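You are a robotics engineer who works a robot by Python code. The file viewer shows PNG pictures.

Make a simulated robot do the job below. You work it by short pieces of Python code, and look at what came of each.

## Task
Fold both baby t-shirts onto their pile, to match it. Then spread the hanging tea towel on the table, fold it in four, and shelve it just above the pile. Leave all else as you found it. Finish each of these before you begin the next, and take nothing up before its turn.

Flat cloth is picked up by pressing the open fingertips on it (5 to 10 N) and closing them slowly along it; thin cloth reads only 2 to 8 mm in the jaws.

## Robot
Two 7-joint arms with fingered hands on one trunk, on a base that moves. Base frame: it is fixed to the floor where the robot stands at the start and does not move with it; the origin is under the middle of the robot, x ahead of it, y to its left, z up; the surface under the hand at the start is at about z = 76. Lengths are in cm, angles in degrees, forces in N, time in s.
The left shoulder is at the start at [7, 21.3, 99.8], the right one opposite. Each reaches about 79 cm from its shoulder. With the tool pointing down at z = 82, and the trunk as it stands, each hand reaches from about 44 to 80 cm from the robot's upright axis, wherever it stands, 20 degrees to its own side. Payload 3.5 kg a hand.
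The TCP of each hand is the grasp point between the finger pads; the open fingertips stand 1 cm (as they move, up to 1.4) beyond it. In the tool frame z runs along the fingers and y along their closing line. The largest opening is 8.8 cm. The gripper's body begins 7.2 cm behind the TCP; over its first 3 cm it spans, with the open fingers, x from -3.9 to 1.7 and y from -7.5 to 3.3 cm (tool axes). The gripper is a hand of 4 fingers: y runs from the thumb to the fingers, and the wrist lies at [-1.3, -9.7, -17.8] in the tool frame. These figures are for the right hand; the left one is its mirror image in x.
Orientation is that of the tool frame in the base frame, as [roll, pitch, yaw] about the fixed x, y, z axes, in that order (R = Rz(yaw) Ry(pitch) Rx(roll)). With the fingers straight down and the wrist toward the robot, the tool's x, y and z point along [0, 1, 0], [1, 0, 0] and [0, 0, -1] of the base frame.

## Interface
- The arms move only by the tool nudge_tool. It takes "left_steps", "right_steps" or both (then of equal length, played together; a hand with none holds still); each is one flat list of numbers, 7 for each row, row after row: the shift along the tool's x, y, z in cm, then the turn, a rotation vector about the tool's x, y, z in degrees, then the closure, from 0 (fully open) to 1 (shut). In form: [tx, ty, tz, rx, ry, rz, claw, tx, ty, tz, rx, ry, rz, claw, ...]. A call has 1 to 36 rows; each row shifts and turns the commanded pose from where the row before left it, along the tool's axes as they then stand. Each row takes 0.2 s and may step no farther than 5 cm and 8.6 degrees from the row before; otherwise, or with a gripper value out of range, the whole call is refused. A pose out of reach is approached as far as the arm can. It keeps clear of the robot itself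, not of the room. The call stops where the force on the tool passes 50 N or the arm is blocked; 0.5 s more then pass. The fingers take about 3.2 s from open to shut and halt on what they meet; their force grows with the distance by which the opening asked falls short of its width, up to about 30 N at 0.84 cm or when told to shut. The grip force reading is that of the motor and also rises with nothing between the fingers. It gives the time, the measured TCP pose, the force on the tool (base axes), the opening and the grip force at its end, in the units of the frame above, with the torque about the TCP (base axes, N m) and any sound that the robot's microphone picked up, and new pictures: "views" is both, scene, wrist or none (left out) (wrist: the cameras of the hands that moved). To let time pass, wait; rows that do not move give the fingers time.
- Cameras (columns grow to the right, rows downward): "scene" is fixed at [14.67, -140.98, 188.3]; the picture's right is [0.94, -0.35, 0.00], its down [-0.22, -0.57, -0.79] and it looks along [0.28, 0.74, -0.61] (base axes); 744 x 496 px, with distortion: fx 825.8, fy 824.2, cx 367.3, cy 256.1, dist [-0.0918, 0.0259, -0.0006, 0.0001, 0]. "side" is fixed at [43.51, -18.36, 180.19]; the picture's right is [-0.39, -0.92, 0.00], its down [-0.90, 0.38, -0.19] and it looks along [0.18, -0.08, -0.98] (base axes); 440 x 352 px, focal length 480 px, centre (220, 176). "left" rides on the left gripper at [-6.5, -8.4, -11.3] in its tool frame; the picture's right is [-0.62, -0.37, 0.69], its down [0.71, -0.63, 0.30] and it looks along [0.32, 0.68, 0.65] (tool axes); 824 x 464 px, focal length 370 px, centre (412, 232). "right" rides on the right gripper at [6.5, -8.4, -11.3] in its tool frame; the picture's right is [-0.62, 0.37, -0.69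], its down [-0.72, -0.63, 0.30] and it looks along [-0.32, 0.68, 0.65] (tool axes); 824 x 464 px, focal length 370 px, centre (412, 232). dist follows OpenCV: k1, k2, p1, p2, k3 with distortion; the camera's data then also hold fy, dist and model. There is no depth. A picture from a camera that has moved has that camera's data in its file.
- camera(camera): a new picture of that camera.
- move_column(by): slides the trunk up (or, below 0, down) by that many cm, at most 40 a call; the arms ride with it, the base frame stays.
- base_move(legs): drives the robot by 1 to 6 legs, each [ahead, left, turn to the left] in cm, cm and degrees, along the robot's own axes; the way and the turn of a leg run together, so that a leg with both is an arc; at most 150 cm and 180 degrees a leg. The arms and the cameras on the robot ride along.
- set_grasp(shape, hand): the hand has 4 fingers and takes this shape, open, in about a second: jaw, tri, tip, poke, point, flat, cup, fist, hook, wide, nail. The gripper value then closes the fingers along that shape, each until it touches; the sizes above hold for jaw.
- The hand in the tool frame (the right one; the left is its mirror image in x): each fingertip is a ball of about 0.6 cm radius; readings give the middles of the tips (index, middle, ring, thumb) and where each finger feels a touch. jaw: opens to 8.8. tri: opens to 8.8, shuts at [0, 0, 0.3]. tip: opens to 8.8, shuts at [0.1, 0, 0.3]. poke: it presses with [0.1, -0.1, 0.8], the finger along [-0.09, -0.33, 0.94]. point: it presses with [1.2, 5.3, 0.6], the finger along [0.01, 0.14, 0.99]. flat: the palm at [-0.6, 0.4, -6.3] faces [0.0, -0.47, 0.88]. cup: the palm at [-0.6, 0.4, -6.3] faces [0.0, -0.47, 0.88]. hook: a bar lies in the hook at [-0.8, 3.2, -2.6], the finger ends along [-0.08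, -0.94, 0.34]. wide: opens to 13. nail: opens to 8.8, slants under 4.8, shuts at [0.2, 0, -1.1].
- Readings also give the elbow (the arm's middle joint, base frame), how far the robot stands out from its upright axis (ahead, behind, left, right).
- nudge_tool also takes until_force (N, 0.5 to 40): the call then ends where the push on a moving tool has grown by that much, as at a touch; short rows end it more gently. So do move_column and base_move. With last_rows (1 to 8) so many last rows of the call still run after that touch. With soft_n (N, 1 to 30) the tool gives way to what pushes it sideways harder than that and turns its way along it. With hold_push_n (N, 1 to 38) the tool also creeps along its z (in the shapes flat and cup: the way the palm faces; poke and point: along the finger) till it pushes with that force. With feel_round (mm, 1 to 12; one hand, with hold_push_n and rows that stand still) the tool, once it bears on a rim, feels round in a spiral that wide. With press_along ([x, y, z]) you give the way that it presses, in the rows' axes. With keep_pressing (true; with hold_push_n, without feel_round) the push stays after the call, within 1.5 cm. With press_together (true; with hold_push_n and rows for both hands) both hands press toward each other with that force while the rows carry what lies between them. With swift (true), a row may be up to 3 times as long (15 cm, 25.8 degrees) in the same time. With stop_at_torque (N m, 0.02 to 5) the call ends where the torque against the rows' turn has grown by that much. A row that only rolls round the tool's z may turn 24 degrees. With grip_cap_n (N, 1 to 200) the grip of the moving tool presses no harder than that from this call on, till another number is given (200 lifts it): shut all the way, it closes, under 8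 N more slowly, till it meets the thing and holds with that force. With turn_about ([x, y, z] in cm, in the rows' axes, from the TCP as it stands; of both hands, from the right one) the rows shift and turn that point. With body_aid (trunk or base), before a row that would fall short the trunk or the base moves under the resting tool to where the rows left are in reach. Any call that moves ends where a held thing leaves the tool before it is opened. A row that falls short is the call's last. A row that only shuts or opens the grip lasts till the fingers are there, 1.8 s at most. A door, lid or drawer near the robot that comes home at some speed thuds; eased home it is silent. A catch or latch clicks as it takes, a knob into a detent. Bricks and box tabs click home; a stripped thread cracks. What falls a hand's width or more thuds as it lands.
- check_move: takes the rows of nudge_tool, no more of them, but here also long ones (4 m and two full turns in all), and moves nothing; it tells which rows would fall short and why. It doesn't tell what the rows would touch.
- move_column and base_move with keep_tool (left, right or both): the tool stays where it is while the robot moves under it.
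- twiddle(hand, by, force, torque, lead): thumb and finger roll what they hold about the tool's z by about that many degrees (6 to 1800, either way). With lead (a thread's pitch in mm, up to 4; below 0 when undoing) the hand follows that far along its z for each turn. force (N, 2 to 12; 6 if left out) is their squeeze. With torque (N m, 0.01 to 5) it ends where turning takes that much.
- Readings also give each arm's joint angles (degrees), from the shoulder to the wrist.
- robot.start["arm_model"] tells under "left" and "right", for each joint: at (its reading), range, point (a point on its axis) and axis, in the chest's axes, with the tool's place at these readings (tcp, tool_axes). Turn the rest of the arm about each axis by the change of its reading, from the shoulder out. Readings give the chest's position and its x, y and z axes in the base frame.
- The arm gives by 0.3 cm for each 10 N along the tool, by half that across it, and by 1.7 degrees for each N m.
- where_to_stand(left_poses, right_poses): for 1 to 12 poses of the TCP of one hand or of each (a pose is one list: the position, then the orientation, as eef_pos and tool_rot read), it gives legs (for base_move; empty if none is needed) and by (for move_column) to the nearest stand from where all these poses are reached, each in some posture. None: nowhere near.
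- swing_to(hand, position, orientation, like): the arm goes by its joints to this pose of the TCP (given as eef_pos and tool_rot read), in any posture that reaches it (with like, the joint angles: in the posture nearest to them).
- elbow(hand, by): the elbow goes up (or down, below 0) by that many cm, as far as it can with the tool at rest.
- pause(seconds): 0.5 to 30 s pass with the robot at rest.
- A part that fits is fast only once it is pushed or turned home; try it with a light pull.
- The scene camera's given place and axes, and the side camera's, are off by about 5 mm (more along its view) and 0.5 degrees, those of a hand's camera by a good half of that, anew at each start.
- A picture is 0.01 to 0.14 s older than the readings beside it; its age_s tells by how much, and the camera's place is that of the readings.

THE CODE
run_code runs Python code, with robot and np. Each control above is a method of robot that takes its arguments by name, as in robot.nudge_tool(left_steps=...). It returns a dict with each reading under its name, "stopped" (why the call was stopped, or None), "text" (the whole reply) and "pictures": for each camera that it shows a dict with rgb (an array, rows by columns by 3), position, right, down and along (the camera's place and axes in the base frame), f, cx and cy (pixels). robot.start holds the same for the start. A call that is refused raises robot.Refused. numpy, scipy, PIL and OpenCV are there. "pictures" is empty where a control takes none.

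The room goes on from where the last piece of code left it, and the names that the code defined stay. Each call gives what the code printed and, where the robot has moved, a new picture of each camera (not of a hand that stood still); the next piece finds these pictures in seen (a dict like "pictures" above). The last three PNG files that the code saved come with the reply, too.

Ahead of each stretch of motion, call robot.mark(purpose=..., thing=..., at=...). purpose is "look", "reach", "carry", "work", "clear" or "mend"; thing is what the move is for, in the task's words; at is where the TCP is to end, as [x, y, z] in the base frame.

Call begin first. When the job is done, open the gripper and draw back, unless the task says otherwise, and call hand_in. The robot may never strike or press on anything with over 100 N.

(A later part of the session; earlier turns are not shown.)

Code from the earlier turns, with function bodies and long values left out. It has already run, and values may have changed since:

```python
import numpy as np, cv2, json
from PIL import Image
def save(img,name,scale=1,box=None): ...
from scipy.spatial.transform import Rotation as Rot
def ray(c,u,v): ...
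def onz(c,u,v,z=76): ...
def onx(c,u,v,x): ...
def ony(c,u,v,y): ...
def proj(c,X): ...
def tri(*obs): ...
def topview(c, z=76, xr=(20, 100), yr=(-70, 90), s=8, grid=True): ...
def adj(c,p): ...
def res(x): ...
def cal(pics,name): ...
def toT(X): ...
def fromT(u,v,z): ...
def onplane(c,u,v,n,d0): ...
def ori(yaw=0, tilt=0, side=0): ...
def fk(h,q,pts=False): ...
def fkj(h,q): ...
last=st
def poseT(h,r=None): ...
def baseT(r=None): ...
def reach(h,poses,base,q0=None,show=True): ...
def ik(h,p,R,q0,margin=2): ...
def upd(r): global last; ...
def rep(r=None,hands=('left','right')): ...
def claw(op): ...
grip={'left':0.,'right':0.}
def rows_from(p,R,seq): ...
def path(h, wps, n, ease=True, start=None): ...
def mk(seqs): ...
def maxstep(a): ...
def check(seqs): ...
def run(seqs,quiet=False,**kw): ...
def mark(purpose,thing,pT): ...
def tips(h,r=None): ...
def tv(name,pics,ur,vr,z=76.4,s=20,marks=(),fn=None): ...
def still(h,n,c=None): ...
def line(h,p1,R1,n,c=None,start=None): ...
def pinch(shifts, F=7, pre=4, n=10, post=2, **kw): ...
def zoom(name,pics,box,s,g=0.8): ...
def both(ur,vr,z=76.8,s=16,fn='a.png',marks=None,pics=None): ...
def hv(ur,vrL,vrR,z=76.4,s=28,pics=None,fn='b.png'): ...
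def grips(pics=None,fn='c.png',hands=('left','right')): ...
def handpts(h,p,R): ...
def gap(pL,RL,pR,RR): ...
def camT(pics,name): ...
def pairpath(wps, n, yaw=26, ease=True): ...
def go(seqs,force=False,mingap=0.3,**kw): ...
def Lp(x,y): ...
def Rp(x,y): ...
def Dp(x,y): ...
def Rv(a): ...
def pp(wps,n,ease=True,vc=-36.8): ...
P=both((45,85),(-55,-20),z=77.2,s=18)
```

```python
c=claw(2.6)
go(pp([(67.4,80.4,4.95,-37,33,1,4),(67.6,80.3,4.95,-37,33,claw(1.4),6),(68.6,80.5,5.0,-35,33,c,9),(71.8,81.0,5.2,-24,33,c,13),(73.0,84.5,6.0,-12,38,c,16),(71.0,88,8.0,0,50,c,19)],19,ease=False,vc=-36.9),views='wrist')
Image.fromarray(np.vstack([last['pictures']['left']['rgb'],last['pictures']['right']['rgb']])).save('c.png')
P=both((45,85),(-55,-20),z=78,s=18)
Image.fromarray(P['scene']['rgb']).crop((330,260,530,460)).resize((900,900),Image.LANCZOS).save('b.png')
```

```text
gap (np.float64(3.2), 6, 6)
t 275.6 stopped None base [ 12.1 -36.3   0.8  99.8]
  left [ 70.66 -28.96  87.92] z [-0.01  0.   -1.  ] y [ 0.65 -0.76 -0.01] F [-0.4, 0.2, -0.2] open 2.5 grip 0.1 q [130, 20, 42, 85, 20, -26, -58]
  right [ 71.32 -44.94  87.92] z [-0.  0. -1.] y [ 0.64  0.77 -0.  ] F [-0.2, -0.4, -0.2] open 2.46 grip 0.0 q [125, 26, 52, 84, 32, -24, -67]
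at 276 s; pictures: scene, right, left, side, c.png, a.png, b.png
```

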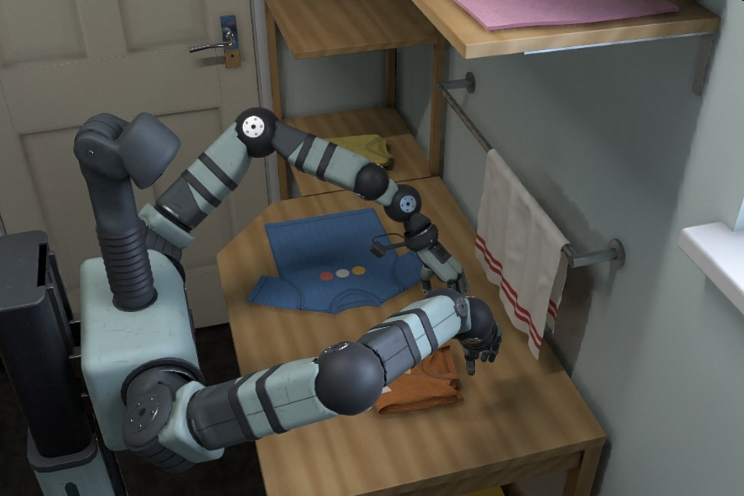

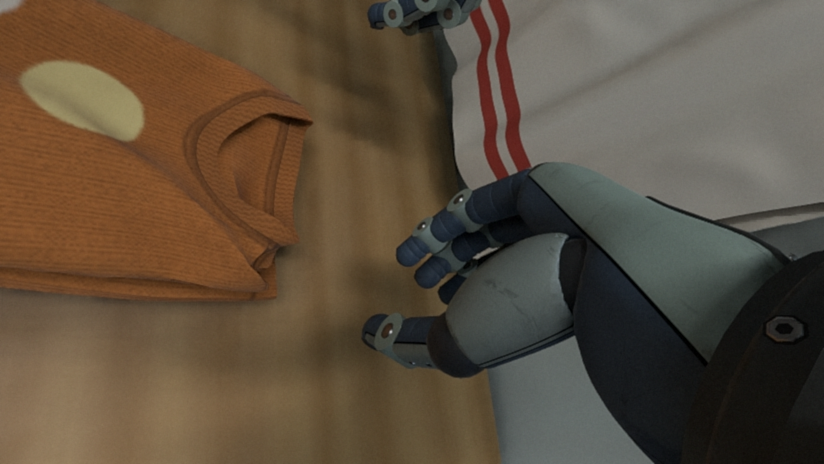

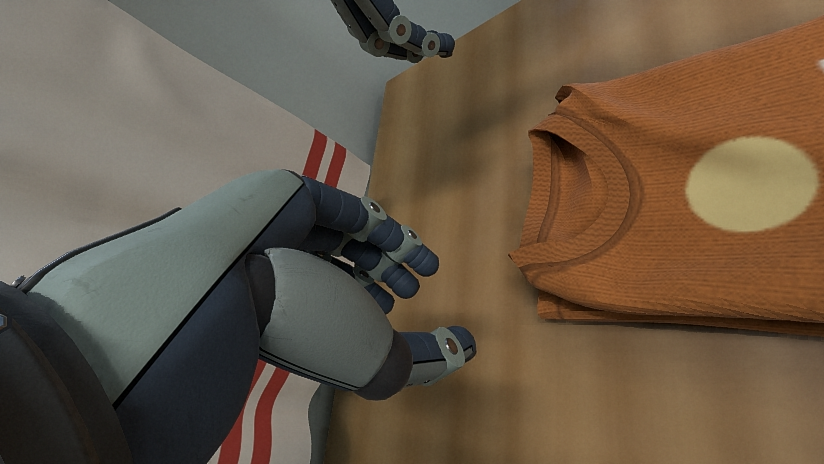

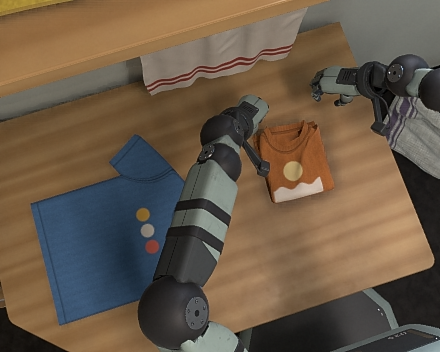

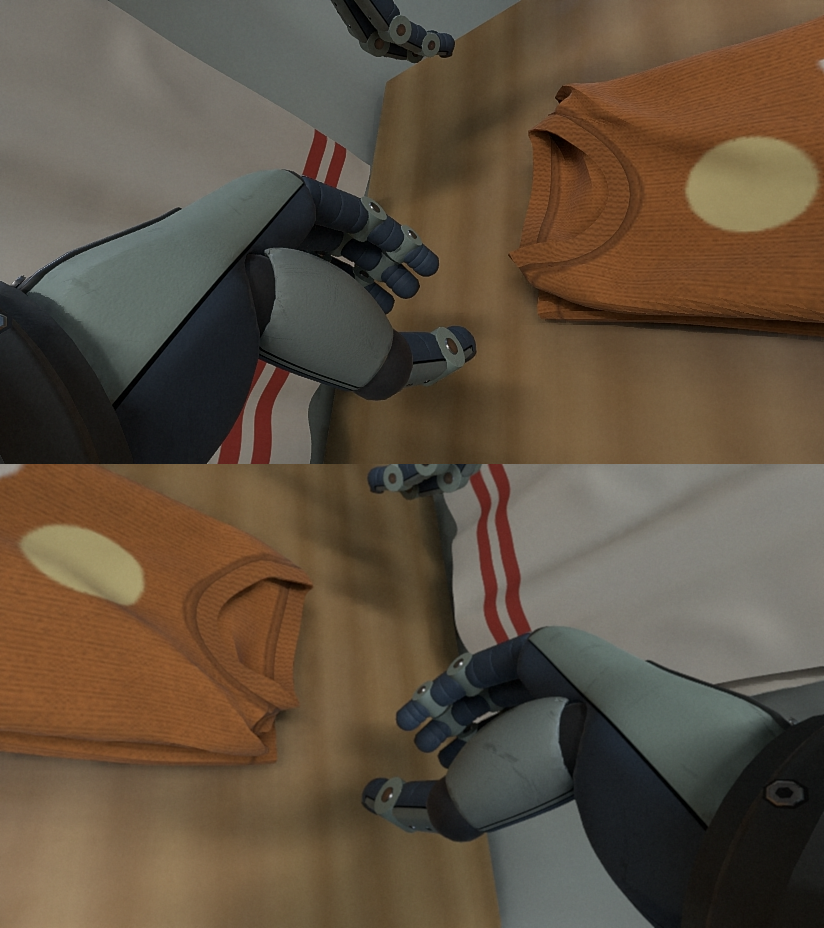

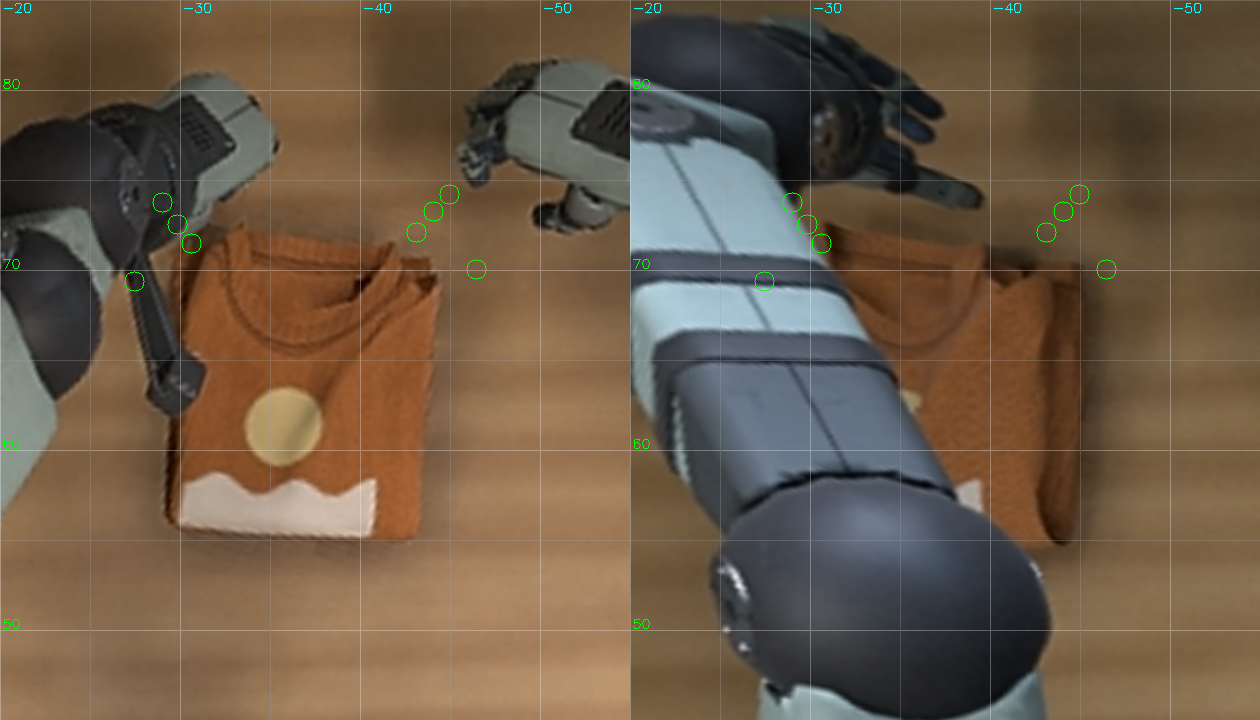

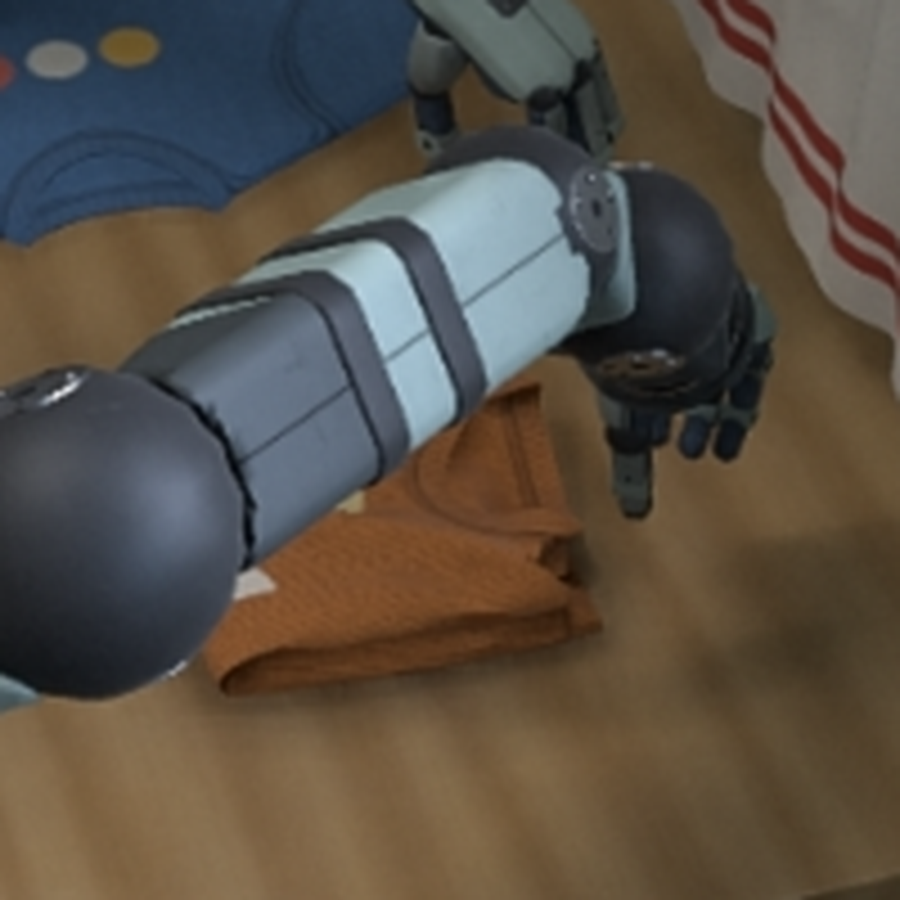

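```python
def segd(a,b,c,d,n=25):
    A=a+(b-a)*np.linspace(0,1,n)[:,None]; B=np.array(c)+(np.array(d)-np.array(c))*np.linspace(0,1,n)[:,None]
    return np.linalg.norm(A[:,None]-B[None],axis=2).min()
def boxd(a,b,lo,hi,n=25):
    A=a+(b-a)*np.linspace(0,1,n)[:,None]; d=np.maximum(0,np.maximum(np.array(lo)-A,A-np.array(hi))); return np.linalg.norm(d,axis=1).min()
def armpts(h,q,base):
    Rb=Rot.from_euler('z',base[2],degrees=True).as_matrix(); o=np.array([base[0],base[1],base[3]])
    q,ep,er,ps=ik(h,*fk(h,q)[:2],np.array(q,float))
    return [Rb@p+o for p in ps]
for h in ('left','right'):
    print([j for j in robot.start['arm_model'][h]['range']])
    print(np.round(armpts(h,last[h+'_joint angles'],baseT()),1), toT(last[h+'_elbow']))
```

```text
[[-66.0, 170.0], [-23.0, 147.0], [-147.0, 147.0], [2.0, 144.0], [-84.0, 84.0], [-115.0, 115.0], [-172.0, 172.0]]
[[ 18.7 -21.5  99.8]
 [ 18.6 -14.8  99.8]
 [ 25.  -11.6 105.1]
 [ 41.7  -6.1 116.3]
 [ 59.5 -18.2 110.3]
 [ 64.9 -20.4 106.1]
 [ 67.1 -22.9 101.7]] [ 41.8102494   -6.78845673 116.51      ]
[[-66.0, 170.0], [-23.0, 147.0], [-147.0, 147.0], [2.0, 144.0], [-84.0, 84.0], [-115.0, 115.0], [-172.0, 172.0]]
[[ 19.1 -50.6  99.9]
 [ 19.2 -57.4  99.9]
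 [ 25.7 -61.2 104.4]
 [ 42.8 -68.1 114.2]
 [ 60.3 -54.7 110.6]
 [ 65.6 -52.7 106.1]
 [ 67.7 -50.2 101.7]] [ 42.85758669 -68.44287738 114.21      ]
at 276 s; pictures: none, as the robot has not moved
```

```python
def clear(h,ps,p=None,R=None):
    # ps: joint points in T frame. returns clearance to post, upper board, door handle/door, table
    segs=[(ps[1],ps[3],6.0),(ps[3],ps[4],5.3),(ps[4],ps[5],4.3),(ps[5],ps[6],4.5)]
    post=min(boxd(a,b,(56.3,67.8,0),(59.5,71,200))-r for a,b,r in segs)
    board=min(boxd(a,b,(56.3,31.2,112.3),(92,71,114))-r for a,b,r in segs)
    hand=min(boxd(a,b,(33,68.5,100),(44,76,104))-r for a,b,r in segs)
    door=min(75.5-max(a[1],b[1])-r for a,b,r in segs)
    return np.round([post,board,hand,door],1)
def sol(h,p,R,base,q0):
    Rb=Rot.from_euler('z',base[2],degrees=True).as_matrix(); o=np.array([base[0],base[1],base[3]])
    q,ep,er,ps=ik(h,Rb.T@(np.array(p)-o),Rb.T@R,q0)
    return q,ep+er/5,np.array([Rb@x+o for x in ps])
def Rz(a): return Rot.from_euler('z',a,degrees=True).as_matrix()
for base in [(13,25,0,94),(13,30,0,94),(13,22,0,94),(14,20,10,94),(13,25,0,88)]:
  for yw,t in ((90,15),(75,15),(75,28),(60,20)):
    s=''
    for h,sg in (('left',1),('right',-1)):
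        p=np.array([75.0,44,82])+Rz(-4)@np.array([0,sg*5.8,0]); R=ori(-4-sg*yw,t)
        q,e,ps=sol(h,p,R,base,last[h+'_joint angles'])
        s+=f" {h[0]} e{e:.1f} q{q.round(0).astype(int).tolist()} elb{ps[3].round(0)} wr{ps[5].round(0)} cl{clear(h,ps)}\n"
    print(base,yw,t); print(s,end='')
```

```text
(13, 25, 0, 94) 90 15
 l e1.0 q[97, 21, 48, 12, 0, -100, -101] elb[48. 55. 95.] wr[76. 63. 97.] cl[ 3.3 10.1  8.8  7.6]
 r e0.0 q[101, -11, 54, 24, 4, -61, -76] elb[48. 12. 98.] wr[75. 24. 97.] cl[37.8 12.6 46.6 42.5]
(13, 25, 0, 94) 75 15
 l e0.0 q[108, 34, 43, 42, -4, -76, -89] elb[ 45.  61. 100.] wr[74. 64. 97.] cl[-0.5  8.1  1.5  6.3]
 r e0.0 q[108, -1, 61, 50, 15, -34, -73] elb[ 48.   7. 102.] wr[71. 25. 97.] cl[36.8 11.3 45.  42.3]
(13, 25, 0, 94) 75 28
 l e0.0 q[99, 38, 58, 40, -5, -78, -91] elb[44. 63. 97.] wr[73. 67. 93.] cl[-2.9 11.8  0.7  3.7]
 r e0.0 q[102, 8, 66, 61, 5, -24, -76] elb[49.  2. 99.] wr[70. 22. 93.] cl[38.6 16.8 46.7 44.5]
(13, 25, 0, 94) 60 20
 l e0.0 q[116, 43, 41, 63, -3, -53, -83] elb[ 41.  65. 102.] wr[70. 64. 95.] cl[-2.6  8.1 -2.8  4.2]
 r e0.0 q[109, 5, 64, 68, 17, -10, -64] elb[ 48.   4. 103.] wr[67. 25. 95.] cl[35.9 12.  43.5 42.3]
(13, 30, 0, 94) 90 15
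 l e0.1 q[98, 18, 49, 16, -1, -96, -97] elb[48. 59. 96.] wr[78. 64. 97.] cl[ 1.6 10.1  5.5  7.2]
 r e0.0 q[105, 0, 57, 40, 8, -56, -82] elb[ 49.  11. 100.] wr[75. 24. 97.] cl[37.8 11.9 46.6 42.5]
(13, 30, 0, 94) 75 15
 l e0.0 q[111, 32, 43, 51, -3, -68, -86] elb[ 45.  65. 102.] wr[74. 64. 97.] cl[-2.5  7.1 -2.6  4.3]
 r e0.0 q[109, 8, 60, 59, 15, -34, -76] elb[ 48.   7. 103.] wr[71. 25. 97.] cl[36.8 11.1 45.  42.3]
(13, 30, 0, 94) 75 28
 l e0.0 q[102, 38, 56, 50, -8, -69, -87] elb[44. 68. 98.] wr[73. 67. 93.] cl[-5.2 11.1 -3.5  1.9]
 r e0.0 q[104, 16, 65, 67, 4, -26, -78] elb[ 48.   3. 100.] wr[70. 22. 93.] cl[38.6 16.8 46.7 44.5]
(13, 30, 0, 94) 60 20
 l e0.0 q[117, 40, 42, 69, -3, -46, -80] elb[ 42.  69. 103.] wr[70. 64. 95.] cl[-4.5  7.4 -6.   0.4]
 r e0.0 q[111, 13, 62, 75, 15, -10, -66] elb[ 48.   5. 103.] wr[67. 25. 95.] cl[35.9 12.  43.5 42.3]
(13, 22, 0, 94) 90 15
 l e1.6 q[97, 24, 47, 12, 0, -100, -103] elb[48. 53. 96.] wr[75. 63. 97.] cl[ 4.  10.  10.2  7.8]
 r e0.6 q[97, -18, 51, 12, 0, -63, -71] elb[47. 12. 95.] wr[74. 24. 97.] cl[37.8 12.8 46.5 42.7]
(13, 22, 0, 94) 75 15
 l e0.0 q[105, 33, 44, 34, -3, -82, -91] elb[45. 58. 99.] wr[74. 64. 97.] cl[1.  8.8 4.6 7.1]
 r e0.0 q[106, -8, 60, 43, 15, -36, -71] elb[ 48.   7. 101.] wr[71. 25. 97.] cl[36.8 11.5 45.  42.3]
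(13, 22, 0, 94) 75 28
 l e0.0 q[96, 36, 61, 29, -3, -86, -94] elb[45. 59. 95.] wr[73. 67. 93.] cl[-1.1 12.4  4.7  4.4]
 r e0.0 q[101, 3, 66, 56, 5, -24, -76] elb[49.  2. 99.] wr[70. 22. 93.] cl[38.6 16.8 46.7 44.5]
(13, 22, 0, 94) 60 20
 l e0.0 q[114, 45, 41, 59, -4, -58, -84] elb[ 41.  63. 101.] wr[70. 64. 95.] cl[-1.7  8.5 -0.3  5.7]
 r e0.0 q[108, -1, 65, 62, 18, -10, -63] elb[ 48.   4. 102.] wr[67. 25. 95.] cl[35.9 12.  43.5 42.3]
(14, 20, 10, 94) 90 15
 l e3.9 q[97, 14, 48, 11, 0, -95, -104] elb[45. 52. 96.] wr[72. 62. 97.] cl[ 3.7  9.8 10.5  8.5]
 r e0.0 q[107, 4, 58, 48, 12, -44, -79] elb[ 53.   6. 101.] wr[75. 24. 97.] cl[37.8 12.1 46.6 42.5]
(14, 20, 10, 94) 75 15
 l e1.3 q[96, 15, 50, 12, 0, -90, -94] elb[45. 53. 95.] wr[72. 63. 97.] cl[ 3.  10.1 10.   7.8]
 r e0.0 q[111, 9, 61, 63, 17, -24, -70] elb[ 52.   3. 103.] wr[71. 25. 97.] cl[36.8 11.4 45.  42.3]
(14, 20, 10, 94) 75 28
 l e1.7 q[92, 19, 64, 12, 0, -91, -97] elb[44. 54. 94.] wr[71. 66. 93.] cl[ 0.5 13.3  9.2  5.1]
 r e0.0 q[106, 17, 63, 73, 5, -14, -73] elb[ 53.  -1. 101.] wr[70. 22. 93.] cl[38.6 16.8 46.7 44.5]
(14, 20, 10, 94) 60 20
 l e0.0 q[104, 29, 51, 41, -3, -67, -84] elb[41. 59. 99.] wr[70. 64. 95.] cl[-0.4  9.9  3.6  6.7]
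 r e0.0 q[112, 13, 62, 77, 19, -1, -59] elb[ 52.   1. 104.] wr[67. 25. 95.] cl[35.9 11.9 43.5 42.3]
(13, 25, 0, 88) 90 15
 l e1.4 q[103, 21, 48, 12, 0, -102, -97] elb[48. 55. 92.] wr[76. 63. 97.] cl[ 3.2 10.9  9.9  7.6]
 r e0.2 q[103, -15, 52, 14, 1, -69, -69] elb[47. 14. 93.] wr[75. 24. 97.] cl[37.8 12.7 46.6 42.5]
(13, 25, 0, 88) 75 15
 l e0.0 q[113, 31, 44, 38, -2, -82, -86] elb[45. 60. 96.] wr[74. 64. 97.] cl[ 0.  10.1  3.1  6.7]
 r e0.0 q[113, -3, 61, 46, 17, -41, -70] elb[47.  8. 98.] wr[71. 25. 97.] cl[36.8 11.7 45.  42.3]
(13, 25, 0, 88) 75 28
 l e0.0 q[106, 37, 58, 38, -3, -82, -87] elb[44. 62. 93.] wr[73. 67. 93.] cl[-2.6 13.7  3.1  3.9]
 r e0.0 q[108, 8, 68, 60, 8, -28, -73] elb[48.  3. 96.] wr[70. 22. 93.] cl[38.6 16.8 46.7 44.5]
(13, 25, 0, 88) 60 20
 l e0.0 q[122, 42, 41, 61, 0, -58, -80] elb[41. 65. 99.] wr[70. 64. 95.] cl[-2.2  9.8 -2.   4.7]
 r e0.0 q[115, 4, 66, 65, 21, -15, -61] elb[ 47.   4. 100.] wr[67. 25. 95.] cl[35.9 12.2 43.5 42.3]
at 276 s; pictures: none, as the robot has not moved
```

```python
def clear(h,ps):
    segs=[(ps[1],ps[3],5.0),(ps[3],ps[4],4.3),(ps[4],ps[5],3.6),(ps[5],ps[6],3.8)]
    post=min(boxd(a,b,(56.3,67.8,0),(59.5,71,200))-r for a,b,r in segs)
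    board=min(boxd(a,b,(56.3,31.2,112.3),(92,71,114))-r for a,b,r in segs)
    hand=min(boxd(a,b,(33,68.5,100),(44,76,104))-r for a,b,r in segs)
    door=min(75.5-max(a[1],b[1])-r for a,b,r in segs)
    return np.round([post,board,hand,door],1)
res=[]
for bu in (14,16):
 for bv in (14,18,22):
  for hd in (-4,0,4):
   base=(bu,bv,hd,97)
   for yw,t in ((80,12),(70,12),(70,20),(60,12)):
    o=[]
    for h,sg in (('left',1),('right',-1)):
        p=np.array([75.0,44,82])+Rz(-4)@np.array([0,sg*5.8,0]); R=ori(-4-sg*yw,t)
        q,e,ps=sol(h,p,R,base,last[h+'_joint angles']); o.append((q,e,ps))
    if max(o[0][1],o[1][1])<0.1 and min(o[0][0][3],o[1][0][3])>22 and o[1][0][1]>-16:
        res.append((clear('left',o[0][2])[0],base,yw,t,o[0][0].round(0).astype(int).tolist(),o[1][0].round(0).astype(int).tolist(),clear('left',o[0][2])))
for r in sorted(res,key=lambda r:-r[0])[:25]: print(r[1:])
sc=robot.camera(camera='scene')['pictures']
zoom('scene',sc,(240,0,460,220),4.5).save('a.png')
c=camT(sc,'scene')
for pt in [(56.3,71,76),(56.3,67.8,76),(59.5,67.8,76),(56.3,31.2,76),(56.3,67.8,112),(56.3,71,112)]:
    x=proj(c,np.array([pt],float)) if True else 0
    print(pt,((np.array(x).ravel()[:2]-[240,0])*4.5).round(0))
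```

```text
((16, 18, 4, 97), 80, 12, [99, 28, 44, 24, -3, -91, -99], [106, -7, 60, 49, 17, -33, -73], array([ 4.7,  9.2, 10. ,  8.7]))
((16, 14, 4, 97), 70, 12, [102, 35, 42, 30, -3, -84, -95], [105, -14, 60, 44, 21, -24, -65], array([ 4.4,  8.7, 10.8,  8.9]))
((14, 18, 4, 97), 70, 12, [101, 30, 44, 29, -3, -81, -92], [106, -8, 60, 48, 20, -26, -67], array([3.7, 8.8, 8.9, 8.9]))
((16, 18, 0, 97), 80, 12, [106, 38, 39, 38, -5, -85, -97], [104, -15, 57, 39, 14, -38, -71], array([3.6, 7.7, 7.9, 8.7]))
((16, 14, 4, 97), 60, 12, [111, 41, 36, 48, -3, -68, -89], [107, -13, 64, 50, 28, -13, -59], array([3.2, 7.2, 8.1, 9.5]))
((16, 14, 4, 97), 70, 20, [96, 36, 52, 24, -2, -88, -97], [103, -6, 65, 55, 15, -14, -68], array([ 3.1, 10.9, 10.7,  7. ]))
((14, 22, 0, 97), 80, 12, [104, 32, 41, 35, -4, -83, -95], [104, -10, 56, 39, 13, -41, -74], array([2.8, 8.1, 6.2, 8.7]))
((16, 18, 4, 97), 70, 12, [108, 36, 38, 45, -4, -74, -91], [108, -4, 62, 57, 21, -20, -66], array([2.6, 7.2, 6.2, 8.9]))
((14, 18, 4, 97), 60, 12, [110, 36, 38, 48, -2, -64, -86], [107, -7, 62, 54, 25, -14, -60], array([2.5, 7.2, 6. , 9.5]))
((14, 18, 0, 97), 60, 12, [115, 43, 34, 55, -2, -62, -87], [106, -15, 62, 45, 25, -19, -61], array([2.2, 6.5, 5.2, 9.3]))
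((14, 18, 4, 97), 70, 20, [96, 32, 53, 25, -2, -84, -94], [103, -1, 63, 57, 13, -16, -69], array([ 2.2, 10.9,  8.5,  7. ]))
((16, 14, 0, 97), 70, 20, [102, 45, 47, 37, -5, -83, -95], [102, -14, 65, 47, 16, -18, -69], array([2.2, 9.9, 8.6, 7. ]))
((16, 18, 0, 97), 70, 12, [114, 42, 33, 52, -5, -71, -92], [106, -12, 62, 49, 21, -24, -67], array([2.2, 6.4, 5.3, 8.7]))
((16, 22, 4, 97), 80, 12, [105, 30, 41, 40, -5, -81, -94], [108, 2, 60, 59, 16, -30, -75], array([2.2, 7.5, 5.1, 8.4]))
((16, 18, 4, 97), 60, 12, [115, 40, 35, 58, -2, -60, -87], [109, -4, 64, 62, 26, -9, -59], array([2. , 6.2, 4.5, 9.1]))
((14, 22, 4, 97), 70, 12, [106, 31, 41, 42, -4, -72, -89], [108, 1, 60, 58, 19, -23, -69], array([1.8, 7.5, 4.5, 8.6]))
((16, 18, 0, 97), 60, 12, [120, 46, 30, 63, -1, -58, -89], [107, -11, 65, 55, 26, -13, -61], array([1.8, 5.7, 4. , 9. ]))
((16, 22, 0, 97), 80, 12, [110, 37, 36, 48, -6, -77, -94], [106, -6, 60, 51, 16, -34, -75], array([1.6, 6.4, 4. , 8. ]))
((14, 22, 0, 97), 70, 12, [111, 38, 37, 51, -4, -68, -90], [106, -7, 60, 50, 19, -27, -69], array([1.4, 6.6, 3.4, 8.3]))
((14, 18, 0, 97), 70, 20, [101, 41, 48, 38, -5, -79, -93], [102, -8, 64, 49, 14, -21, -71], array([1.3, 9.9, 6.2, 7. ]))
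((14, 22, 4, 97), 60, 12, [113, 35, 38, 56, -2, -57, -84], [109, 1, 62, 64, 24, -12, -61], array([1.3, 6.4, 2.5, 8.7]))
((16, 22, -4, 97), 80, 12, [116, 44, 31, 55, -6, -74, -95], [104, -14, 58, 41, 14, -40, -74], array([1.2, 5.5, 3.4, 7.8]))
((14, 22, -4, 97), 70, 12, [117, 44, 32, 57, -3, -66, -91], [104, -15, 58, 40, 17, -33, -68], array([1.1, 5.9, 2.7, 8.1]))
((14, 22, 0, 97), 60, 12, [117, 41, 34, 62, -1, -55, -86], [108, -6, 63, 57, 24, -15, -62], array([1. , 5.8, 1.9, 8.5]))
((16, 22, 4, 97), 70, 12, [112, 35, 37, 54, -4, -66, -89], [109, 3, 61, 66, 20, -18, -67], array([1. , 6.2, 2.6, 8.1]))
(56.3, 71, 76) [159. 551.]
(56.3, 67.8, 76) [168. 574.]
(59.5, 67.8, 76) [218. 568.]
(56.3, 31.2, 76) [283. 882.]
(56.3, 67.8, 112) [128.  21.]
(56.3, 71, 112) [119.   2.]
at 276 s; pictures: a.png
```

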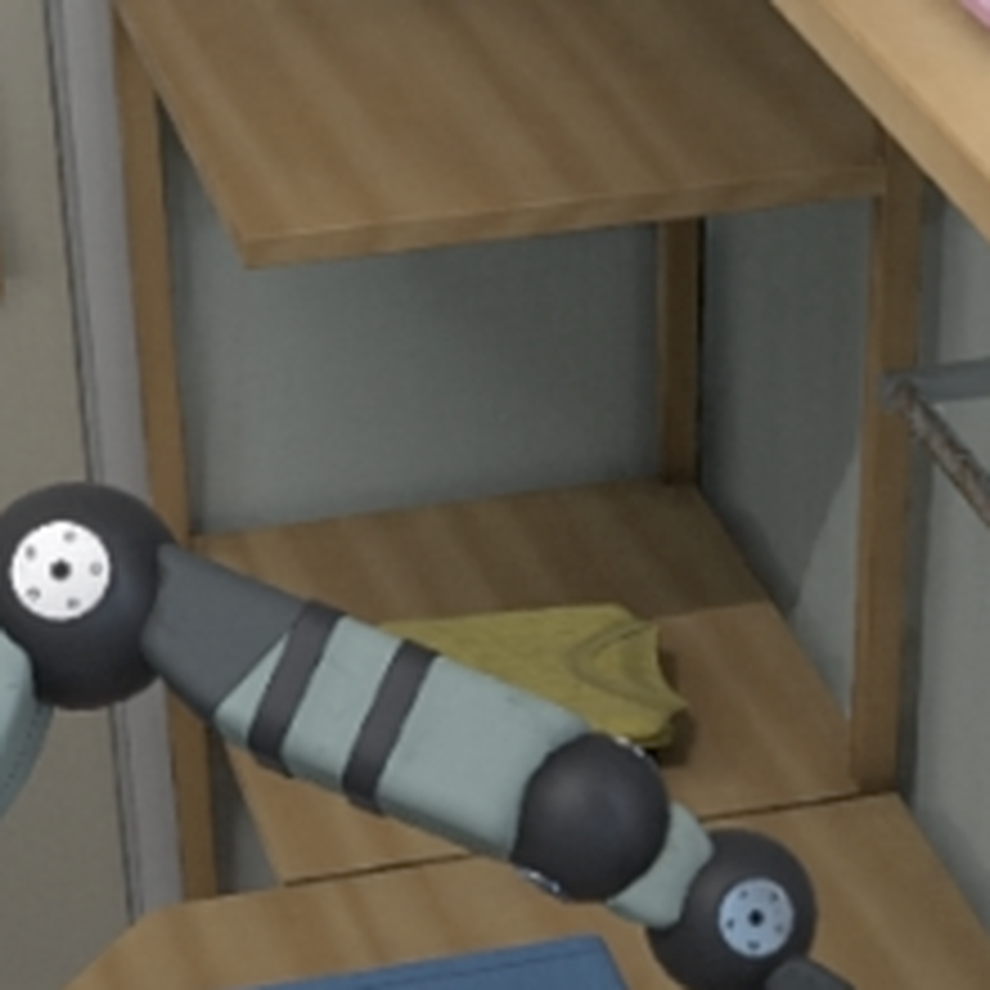

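```python
sp=robot.start['pictures']
zoom('scene',sp,(260,100,420,200),7).save('a.png')
c=camT(sp,'scene')
for px in [(283.5,119.8),(277,121),(284,123)]:
    print(px,onz(c,px[0],px[1],76).round(1))
tv('scene',sp,(55,95),(28,75),80,22,fn='b.png')
```

```text
(283.5, 119.8) [58.8 71.9 76. ]
(277, 121) [56.9 71.7 76. ]
(284, 123) [58.6 70.  76. ]
at 276 s; pictures: a.png, b.png
```

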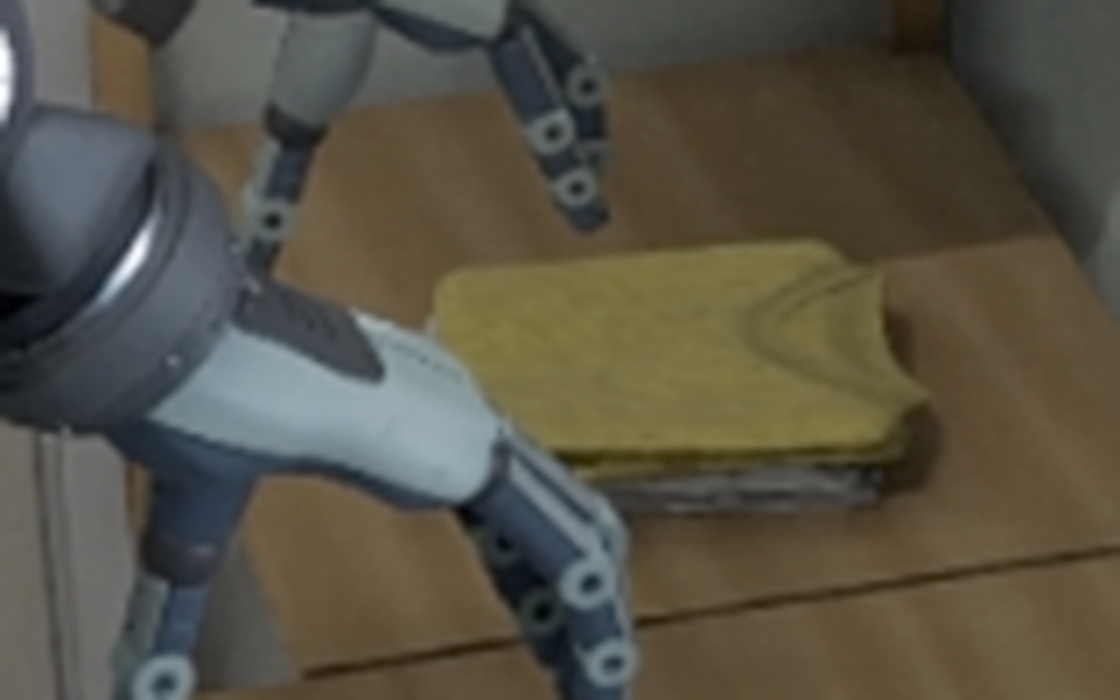

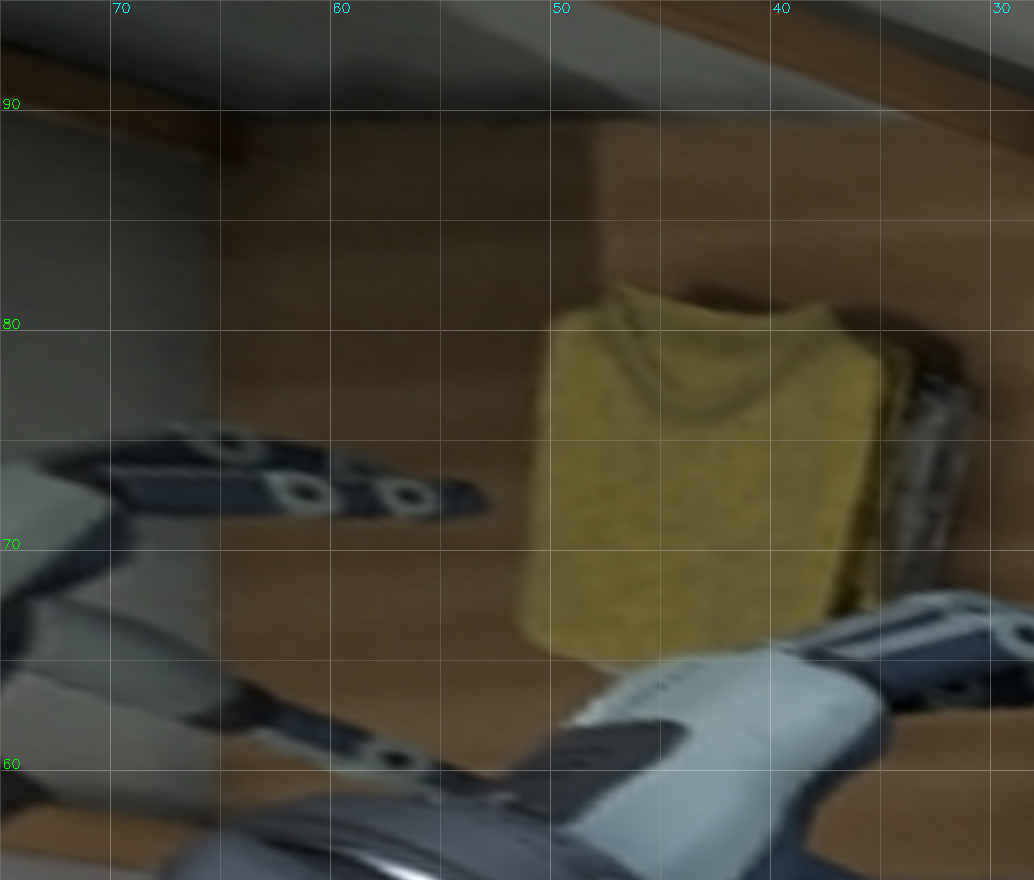

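```python
c=claw(3.3)
mark('reach','orange t-shirt',(64.3,-30.9,77.8))
go(dict(left=path('left',[((66,-30.2,85.5),ori(-72,10),c),((64.4,-30.8,81.8),ori(-80,14),c)],9),right=path('right',[((66,-43.2,85.5),ori(68,10),c),((63.9,-42.3,81.8),ori(75,14),c)],9)),views='wrist')
hv((52,76),(-40,-24),(-50,-34),z=76.8,s=32)
Image.fromarray(np.vstack([last['pictures']['left']['rgb'],last['pictures']['right']['rgb']])).save('c.png')
print(tips('left').round(1),tips('right').round(1))
```

```text
gap (np.float64(3.1), 6, 6)
t 278.6 stopped None base [ 12.1 -36.3   0.8  99.9]
  left [ 64.55 -30.82  81.77] z [ 0.05 -0.24 -0.97] y [ 0.17 -0.95  0.24] F [-0.2, 0.0, -0.1] open 3.23 grip 0.1 q [120, 31, 40, 94, -2, -30, -84]
  right [ 63.91 -42.28  81.84] z [ 0.06  0.24 -0.97] y [0.25 0.94 0.24] F [0.2, -0.4, -0.4] open 3.11 grip 0.1 q [116, 40, 53, 100, 13, -23, -88]
[[ 64.5 -33.1  82. ]
 [ 65.9 -32.9  82. ]
 [ 67.3 -32.5  82.3]
 [ 64.3 -28.6  81. ]] [[ 64.  -40.   82. ]
 [ 65.4 -40.4  82. ]
 [ 66.7 -40.7  82.3]
 [ 63.4 -44.4  81. ]]
at 279 s; pictures: scene, right, left, side, b.png, c.png
```

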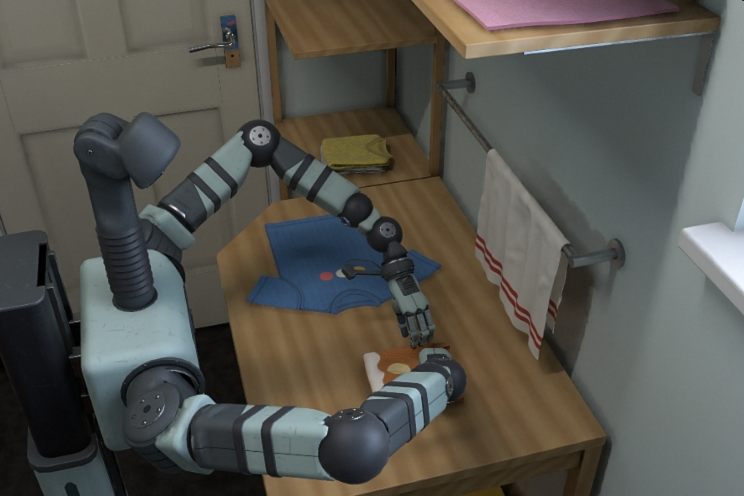

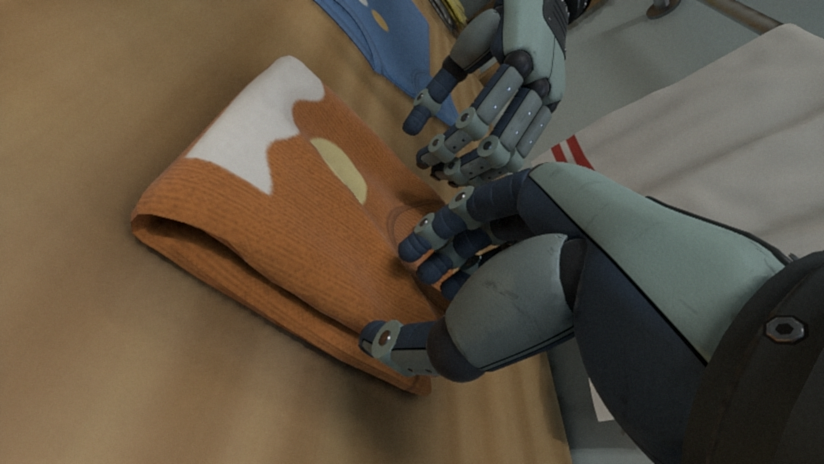

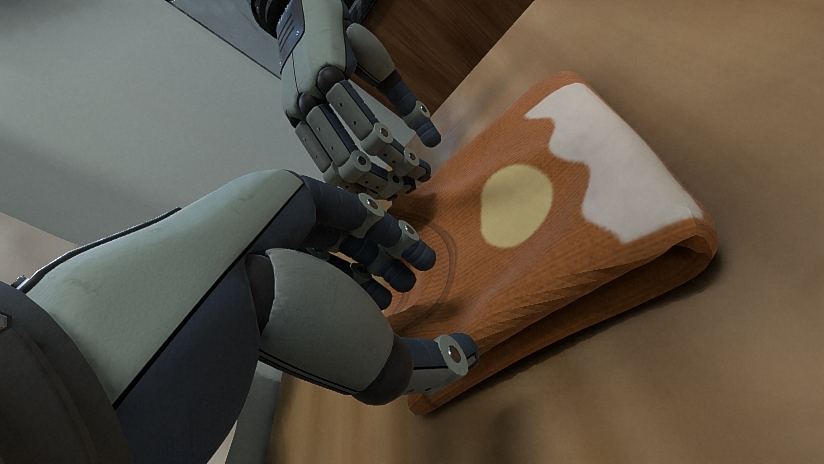

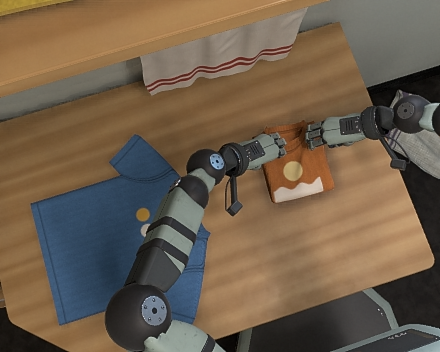

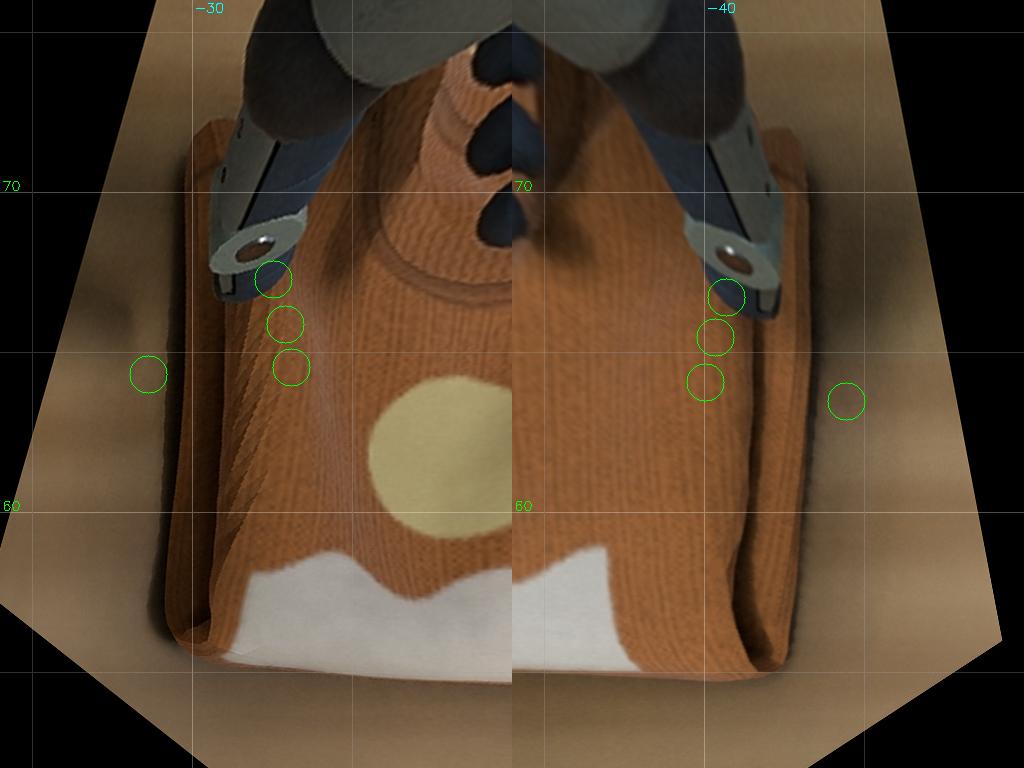

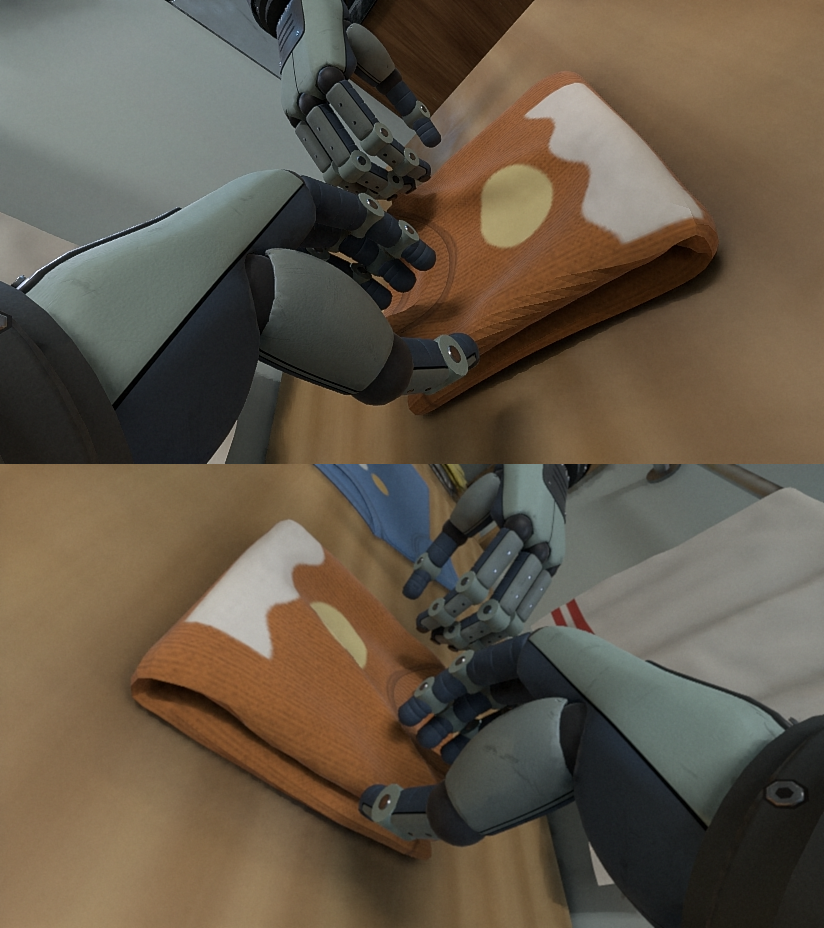

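```python
go(dict(left=line('left',(64.5,-30.85,77.0),ori(-80,14),5),right=line('right',(63.95,-42.3,77.0),ori(75,14),5)),until_force=3)
pinch({'left':0.8,'right':0.8},F=6,pre=4,n=8,post=2,grip_cap_n=16,views='wrist')
Image.fromarray(np.vstack([last['pictures']['left']['rgb'],last['pictures']['right']['rgb']])).save('c.png')
print(tips('left').round(1),tips('right').round(1))
```

```text
gap (np.float64(3.1), 6, 6)
t 280.9 stopped stopped in row 5 (right hand): the force on the tool changed by as much as was asked; the commanded pose now lies on the row's line, as far along as the tool got base [ 12.1 -36.3   0.8  99.8]
  left [ 64.44 -30.84  78.33] z [ 0.04 -0.24 -0.97] y [ 0.17 -0.96  0.24] F [0.2, -0.4, 0.2] open 3.23 grip 0.1 q [116, 30, 38, 93, -5, -28, -86]
  right [ 63.95 -42.34  78.35] z [ 0.06  0.24 -0.97] y [0.25 0.94 0.24] F [-0.2, -0.7, 1.1] open 3.25 grip 0.1 q [112, 39, 51, 99, 10, -20, -91]
t 284.3 stopped None base [ 12.1 -36.3   0.8  99.9]
  left [ 64.59 -31.93  77.65] z [ 0.04 -0.24 -0.97] y [ 0.17 -0.95  0.25] F [-0.7, 1.4, 5.9] open 1.02 grip 15.7 q [114, 28, 39, 92, -5, -27, -86]
  right [ 64.24 -41.4   78.2 ] z [ 0.07  0.24 -0.97] y [0.25 0.94 0.25] F [0.4, -1.3, 6.0] open 1.1 grip 15.9 q [111, 38, 51, 98, 9, -20, -90]
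[[ 64.3 -33.2  77.6]
 [ 65.7 -32.9  77.8]
 [ 67.  -32.4  77.8]
 [ 64.4 -31.5  77.5]] [[ 64.  -40.2  78.2]
 [ 65.4 -40.7  78.2]
 [ 66.7 -41.1  78.4]
 [ 64.  -41.8  78. ]]
at 284 s; pictures: scene, right, left, side, c.png
```

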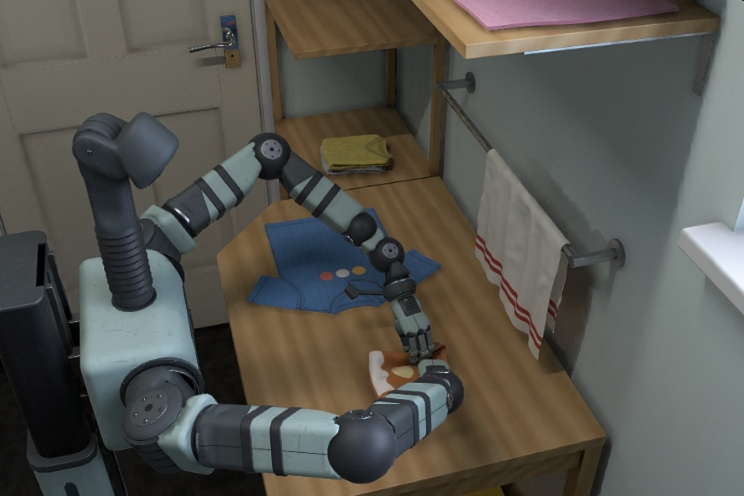

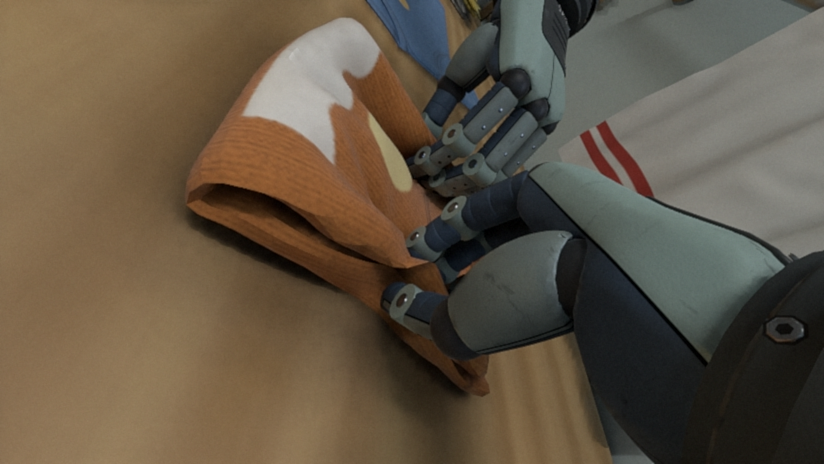

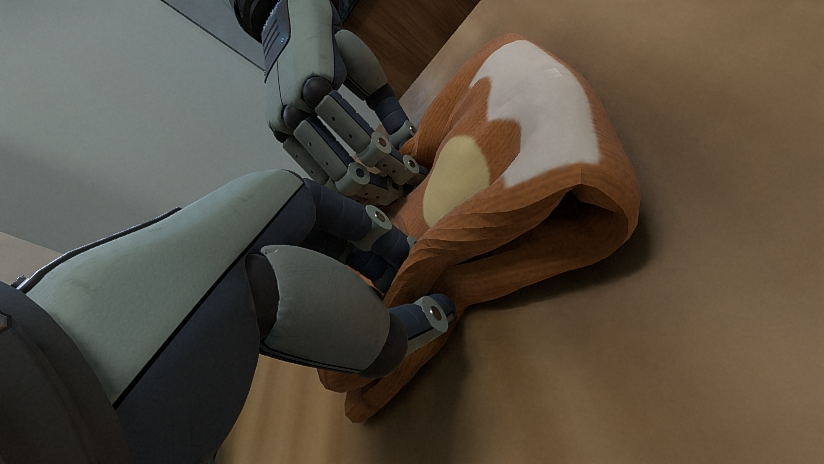

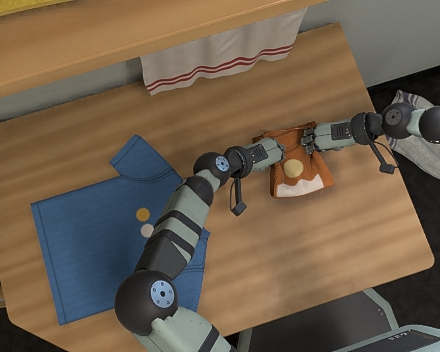

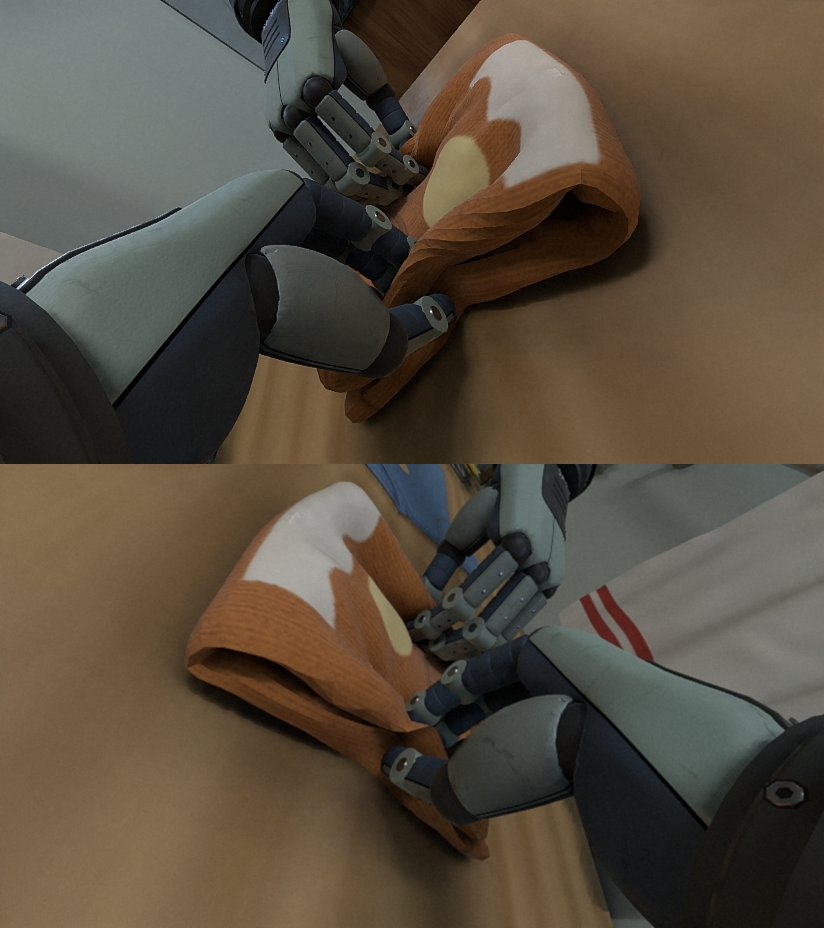

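```python
mark('carry','orange t-shirt',(75,49,82))
go(dict(left=path('left',[((64.6,-31.8,83.0),ori(-80,18),1)],7),right=path('right',[((64.25,-41.5,83.3),ori(75,18),1)],7)),views='wrist')
Image.fromarray(np.vstack([last['pictures']['left']['rgb'],last['pictures']['right']['rgb']])).save('c.png')
```

```text
gap (np.float64(1.2), 6, 6)
t 286.1 stopped None base [ 12.1 -36.3   0.8  99.8]
  left [ 64.65 -31.78  82.66] z [ 0.05 -0.3  -0.95] y [ 0.17 -0.94  0.3 ] F [-0.4, -0.2, -0.1] open 0.83 grip 15.4 q [119, 31, 40, 94, -6, -31, -83]
  right [ 64.28 -41.49  82.93] z [ 0.07  0.29 -0.95] y [0.25 0.92 0.3 ] F [-0.1, -0.1, -0.6] open 0.52 grip 16.3 q [115, 40, 53, 100, 9, -23, -87]
at 286 s; pictures: scene, right, left, side, c.png
```

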